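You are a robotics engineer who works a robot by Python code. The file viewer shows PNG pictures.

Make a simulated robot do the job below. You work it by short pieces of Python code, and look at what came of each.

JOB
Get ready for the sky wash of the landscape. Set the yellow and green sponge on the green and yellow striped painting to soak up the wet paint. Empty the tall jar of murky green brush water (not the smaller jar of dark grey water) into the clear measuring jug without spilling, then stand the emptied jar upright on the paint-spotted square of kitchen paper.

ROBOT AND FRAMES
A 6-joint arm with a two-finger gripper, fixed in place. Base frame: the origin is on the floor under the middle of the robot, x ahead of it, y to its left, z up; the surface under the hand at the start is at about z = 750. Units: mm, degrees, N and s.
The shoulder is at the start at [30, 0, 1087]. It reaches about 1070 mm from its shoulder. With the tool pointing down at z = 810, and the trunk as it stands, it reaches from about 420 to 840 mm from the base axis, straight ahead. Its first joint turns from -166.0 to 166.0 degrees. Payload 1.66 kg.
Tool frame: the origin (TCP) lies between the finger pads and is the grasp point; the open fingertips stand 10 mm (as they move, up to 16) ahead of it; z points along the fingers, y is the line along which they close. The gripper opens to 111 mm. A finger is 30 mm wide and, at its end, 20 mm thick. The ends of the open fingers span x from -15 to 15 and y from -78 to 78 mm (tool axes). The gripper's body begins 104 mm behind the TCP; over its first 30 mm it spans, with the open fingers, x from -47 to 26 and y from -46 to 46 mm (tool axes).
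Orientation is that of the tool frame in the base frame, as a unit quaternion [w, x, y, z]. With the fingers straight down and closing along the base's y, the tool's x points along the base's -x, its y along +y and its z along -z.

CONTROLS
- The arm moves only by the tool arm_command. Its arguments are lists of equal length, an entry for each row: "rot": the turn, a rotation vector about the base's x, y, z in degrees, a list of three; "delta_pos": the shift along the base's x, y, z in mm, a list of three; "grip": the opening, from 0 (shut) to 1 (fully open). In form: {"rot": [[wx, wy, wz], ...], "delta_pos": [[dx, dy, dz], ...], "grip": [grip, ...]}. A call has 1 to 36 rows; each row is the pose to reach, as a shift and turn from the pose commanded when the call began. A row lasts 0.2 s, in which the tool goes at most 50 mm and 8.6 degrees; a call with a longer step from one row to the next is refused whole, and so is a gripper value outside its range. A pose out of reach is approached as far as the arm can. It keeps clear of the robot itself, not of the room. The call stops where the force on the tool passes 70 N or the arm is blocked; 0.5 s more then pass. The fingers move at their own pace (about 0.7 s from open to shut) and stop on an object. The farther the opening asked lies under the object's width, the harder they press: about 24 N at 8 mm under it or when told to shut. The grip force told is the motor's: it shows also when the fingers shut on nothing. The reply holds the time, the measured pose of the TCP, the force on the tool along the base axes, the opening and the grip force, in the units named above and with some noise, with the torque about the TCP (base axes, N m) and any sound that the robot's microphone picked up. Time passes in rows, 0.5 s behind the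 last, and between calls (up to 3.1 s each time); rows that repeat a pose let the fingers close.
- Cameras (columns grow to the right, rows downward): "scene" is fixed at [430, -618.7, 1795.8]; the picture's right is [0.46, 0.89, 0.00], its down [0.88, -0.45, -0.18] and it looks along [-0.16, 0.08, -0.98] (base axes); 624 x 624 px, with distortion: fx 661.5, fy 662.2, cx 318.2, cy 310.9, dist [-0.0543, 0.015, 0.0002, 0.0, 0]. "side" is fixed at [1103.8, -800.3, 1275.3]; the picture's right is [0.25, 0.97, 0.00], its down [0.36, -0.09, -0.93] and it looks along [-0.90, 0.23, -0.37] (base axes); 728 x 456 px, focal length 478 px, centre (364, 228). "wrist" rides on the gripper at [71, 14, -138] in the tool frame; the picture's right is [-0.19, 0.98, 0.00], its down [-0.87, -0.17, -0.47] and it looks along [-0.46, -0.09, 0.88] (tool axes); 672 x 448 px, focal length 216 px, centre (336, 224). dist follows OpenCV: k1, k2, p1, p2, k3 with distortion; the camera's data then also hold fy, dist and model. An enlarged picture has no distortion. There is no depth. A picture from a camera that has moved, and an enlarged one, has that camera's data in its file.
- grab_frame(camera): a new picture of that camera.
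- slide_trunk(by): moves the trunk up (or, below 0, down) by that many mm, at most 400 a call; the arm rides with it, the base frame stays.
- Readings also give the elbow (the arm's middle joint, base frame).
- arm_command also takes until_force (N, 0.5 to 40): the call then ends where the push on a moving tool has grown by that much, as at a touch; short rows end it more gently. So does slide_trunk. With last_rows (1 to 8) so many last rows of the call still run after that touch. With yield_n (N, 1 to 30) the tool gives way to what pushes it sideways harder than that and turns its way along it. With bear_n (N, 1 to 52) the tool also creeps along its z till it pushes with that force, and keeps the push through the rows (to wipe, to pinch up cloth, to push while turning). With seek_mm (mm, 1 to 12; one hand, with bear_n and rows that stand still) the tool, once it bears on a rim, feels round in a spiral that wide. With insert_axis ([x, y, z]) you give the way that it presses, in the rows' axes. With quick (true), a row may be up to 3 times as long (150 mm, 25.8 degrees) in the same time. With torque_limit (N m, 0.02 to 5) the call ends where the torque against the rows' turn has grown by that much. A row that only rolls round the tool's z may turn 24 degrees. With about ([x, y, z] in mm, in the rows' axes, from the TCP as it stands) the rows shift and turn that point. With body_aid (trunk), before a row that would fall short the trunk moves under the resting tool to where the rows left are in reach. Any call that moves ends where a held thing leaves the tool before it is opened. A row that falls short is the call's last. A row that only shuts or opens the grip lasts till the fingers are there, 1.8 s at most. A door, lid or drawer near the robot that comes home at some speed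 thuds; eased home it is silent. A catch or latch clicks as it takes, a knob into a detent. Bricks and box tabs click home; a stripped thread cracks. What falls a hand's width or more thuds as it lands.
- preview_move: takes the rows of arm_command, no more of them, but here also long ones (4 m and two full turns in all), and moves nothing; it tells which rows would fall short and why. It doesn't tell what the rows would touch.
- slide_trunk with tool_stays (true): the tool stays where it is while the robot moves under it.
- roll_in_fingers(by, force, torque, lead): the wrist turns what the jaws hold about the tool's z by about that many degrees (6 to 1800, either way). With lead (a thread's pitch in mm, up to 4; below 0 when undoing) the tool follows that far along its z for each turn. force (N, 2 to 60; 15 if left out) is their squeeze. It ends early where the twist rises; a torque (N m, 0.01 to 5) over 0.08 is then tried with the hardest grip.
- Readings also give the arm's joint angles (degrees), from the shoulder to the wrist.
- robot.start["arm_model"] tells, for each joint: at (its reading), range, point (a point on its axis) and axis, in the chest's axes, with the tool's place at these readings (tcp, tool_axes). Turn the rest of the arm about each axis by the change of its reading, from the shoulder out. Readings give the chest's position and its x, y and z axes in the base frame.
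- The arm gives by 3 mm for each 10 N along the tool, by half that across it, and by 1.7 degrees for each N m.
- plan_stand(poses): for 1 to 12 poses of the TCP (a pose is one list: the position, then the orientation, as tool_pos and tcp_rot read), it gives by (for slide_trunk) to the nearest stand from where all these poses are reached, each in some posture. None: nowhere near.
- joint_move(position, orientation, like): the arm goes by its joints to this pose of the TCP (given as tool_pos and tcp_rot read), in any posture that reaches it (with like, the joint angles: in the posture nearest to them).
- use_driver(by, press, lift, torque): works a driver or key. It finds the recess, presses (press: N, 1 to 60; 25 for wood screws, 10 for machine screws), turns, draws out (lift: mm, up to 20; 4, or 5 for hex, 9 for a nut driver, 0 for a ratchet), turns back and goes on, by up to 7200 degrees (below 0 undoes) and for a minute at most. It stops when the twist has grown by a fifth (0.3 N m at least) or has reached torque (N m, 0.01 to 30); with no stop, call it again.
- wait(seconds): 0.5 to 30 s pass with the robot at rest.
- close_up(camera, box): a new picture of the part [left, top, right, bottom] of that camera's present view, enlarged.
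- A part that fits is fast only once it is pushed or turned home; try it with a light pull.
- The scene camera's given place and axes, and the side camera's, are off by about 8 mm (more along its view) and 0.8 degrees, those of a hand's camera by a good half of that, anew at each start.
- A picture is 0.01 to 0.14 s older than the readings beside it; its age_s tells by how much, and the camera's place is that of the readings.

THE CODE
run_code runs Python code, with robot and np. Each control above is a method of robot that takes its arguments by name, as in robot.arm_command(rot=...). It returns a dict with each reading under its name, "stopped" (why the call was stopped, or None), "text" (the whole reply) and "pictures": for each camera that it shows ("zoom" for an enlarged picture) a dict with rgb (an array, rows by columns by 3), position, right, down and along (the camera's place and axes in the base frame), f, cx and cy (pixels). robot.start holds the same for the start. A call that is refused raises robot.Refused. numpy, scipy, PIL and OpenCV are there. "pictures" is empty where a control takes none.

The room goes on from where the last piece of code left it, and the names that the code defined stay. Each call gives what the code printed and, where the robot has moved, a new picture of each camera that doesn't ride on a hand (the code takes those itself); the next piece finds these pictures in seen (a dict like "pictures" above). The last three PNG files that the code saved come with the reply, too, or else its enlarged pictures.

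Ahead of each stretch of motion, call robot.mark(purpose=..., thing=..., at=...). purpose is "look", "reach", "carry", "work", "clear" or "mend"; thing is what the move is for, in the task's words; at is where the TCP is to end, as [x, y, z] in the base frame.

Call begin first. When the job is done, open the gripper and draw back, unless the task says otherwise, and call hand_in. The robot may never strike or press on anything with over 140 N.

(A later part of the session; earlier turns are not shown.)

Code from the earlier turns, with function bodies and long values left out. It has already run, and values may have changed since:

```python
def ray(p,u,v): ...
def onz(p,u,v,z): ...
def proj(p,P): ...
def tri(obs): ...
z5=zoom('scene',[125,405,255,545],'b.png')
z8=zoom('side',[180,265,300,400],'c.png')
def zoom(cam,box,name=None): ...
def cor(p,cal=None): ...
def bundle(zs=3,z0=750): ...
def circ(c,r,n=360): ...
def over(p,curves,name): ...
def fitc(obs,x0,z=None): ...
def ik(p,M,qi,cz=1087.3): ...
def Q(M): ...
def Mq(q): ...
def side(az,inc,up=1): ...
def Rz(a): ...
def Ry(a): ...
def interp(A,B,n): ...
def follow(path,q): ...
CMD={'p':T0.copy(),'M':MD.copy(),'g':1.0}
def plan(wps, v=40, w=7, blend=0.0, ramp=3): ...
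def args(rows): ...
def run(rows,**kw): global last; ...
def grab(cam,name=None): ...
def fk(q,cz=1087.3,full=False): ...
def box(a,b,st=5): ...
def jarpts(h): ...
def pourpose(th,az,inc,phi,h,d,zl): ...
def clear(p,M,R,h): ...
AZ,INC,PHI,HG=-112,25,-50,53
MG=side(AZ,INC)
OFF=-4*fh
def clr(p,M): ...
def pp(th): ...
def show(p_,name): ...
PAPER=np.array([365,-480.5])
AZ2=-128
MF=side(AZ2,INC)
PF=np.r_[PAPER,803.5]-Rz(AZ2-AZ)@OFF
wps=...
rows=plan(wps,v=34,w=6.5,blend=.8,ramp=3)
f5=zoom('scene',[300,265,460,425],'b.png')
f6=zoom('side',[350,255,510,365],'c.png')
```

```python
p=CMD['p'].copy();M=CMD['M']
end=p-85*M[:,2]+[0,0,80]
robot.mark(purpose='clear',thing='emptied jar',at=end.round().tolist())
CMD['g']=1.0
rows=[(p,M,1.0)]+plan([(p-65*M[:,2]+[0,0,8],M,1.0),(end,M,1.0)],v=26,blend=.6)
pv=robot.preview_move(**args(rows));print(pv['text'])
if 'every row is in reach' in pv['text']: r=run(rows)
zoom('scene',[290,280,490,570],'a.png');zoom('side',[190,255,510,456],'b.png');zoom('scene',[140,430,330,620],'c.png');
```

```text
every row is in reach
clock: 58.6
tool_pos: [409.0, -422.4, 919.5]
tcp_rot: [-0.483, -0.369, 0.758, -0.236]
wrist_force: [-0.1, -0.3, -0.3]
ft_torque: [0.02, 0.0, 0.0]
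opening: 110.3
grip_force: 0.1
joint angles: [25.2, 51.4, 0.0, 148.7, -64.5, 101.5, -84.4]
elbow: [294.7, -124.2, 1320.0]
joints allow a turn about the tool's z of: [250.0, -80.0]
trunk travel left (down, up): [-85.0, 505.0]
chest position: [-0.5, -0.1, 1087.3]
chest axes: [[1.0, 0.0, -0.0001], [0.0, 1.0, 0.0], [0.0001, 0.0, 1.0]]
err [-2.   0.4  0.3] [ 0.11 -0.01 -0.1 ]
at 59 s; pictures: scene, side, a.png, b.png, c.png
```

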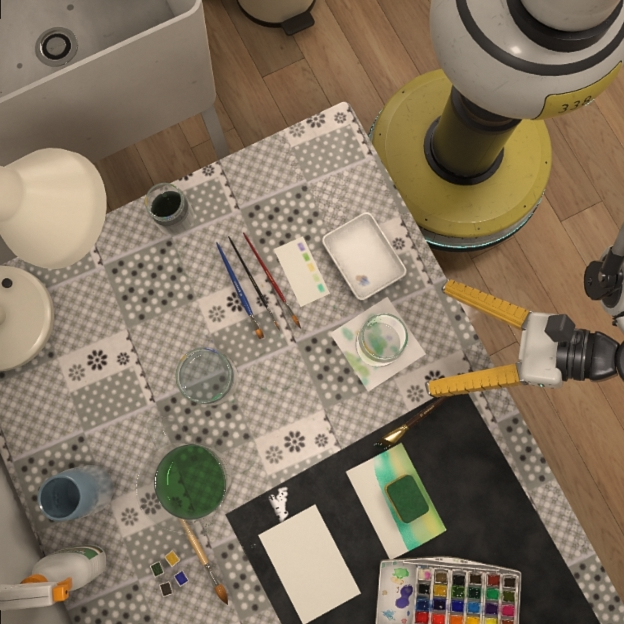

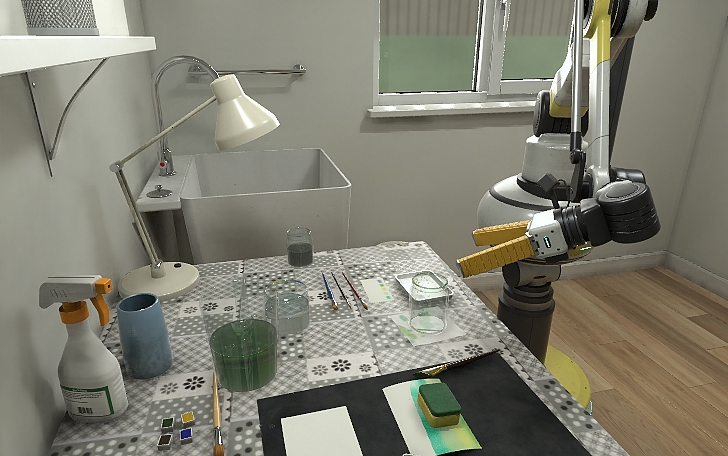

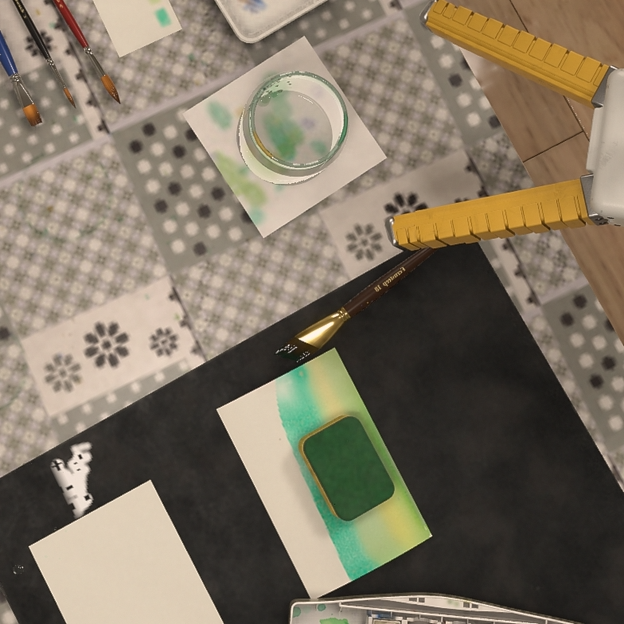

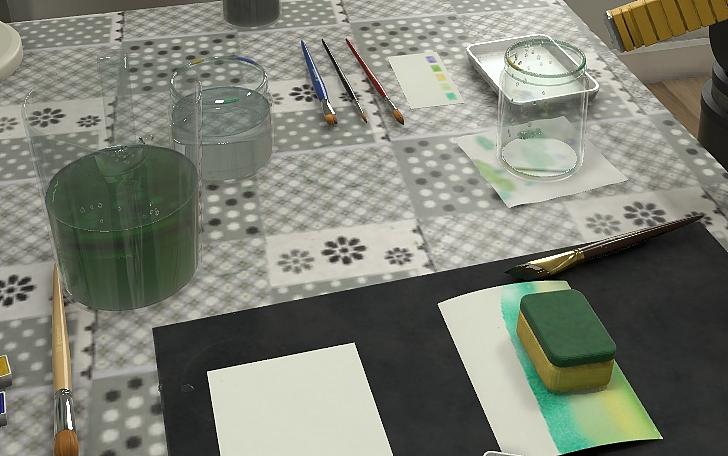

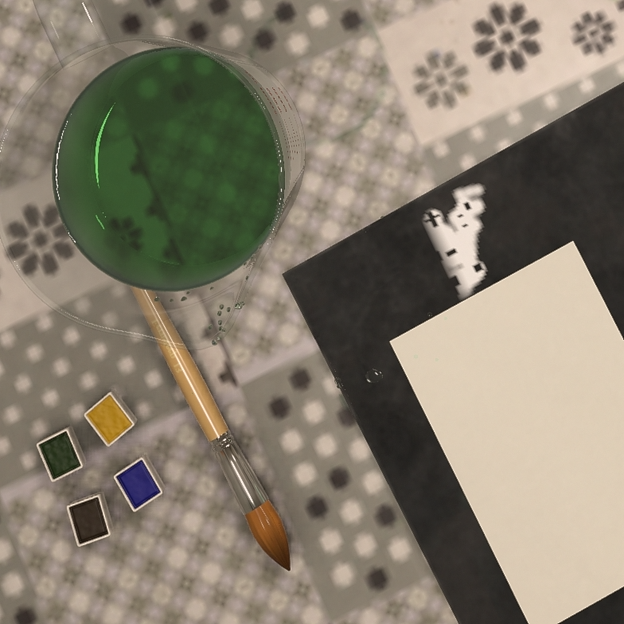

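Request:
hand_in()

```text
Handed in.
```

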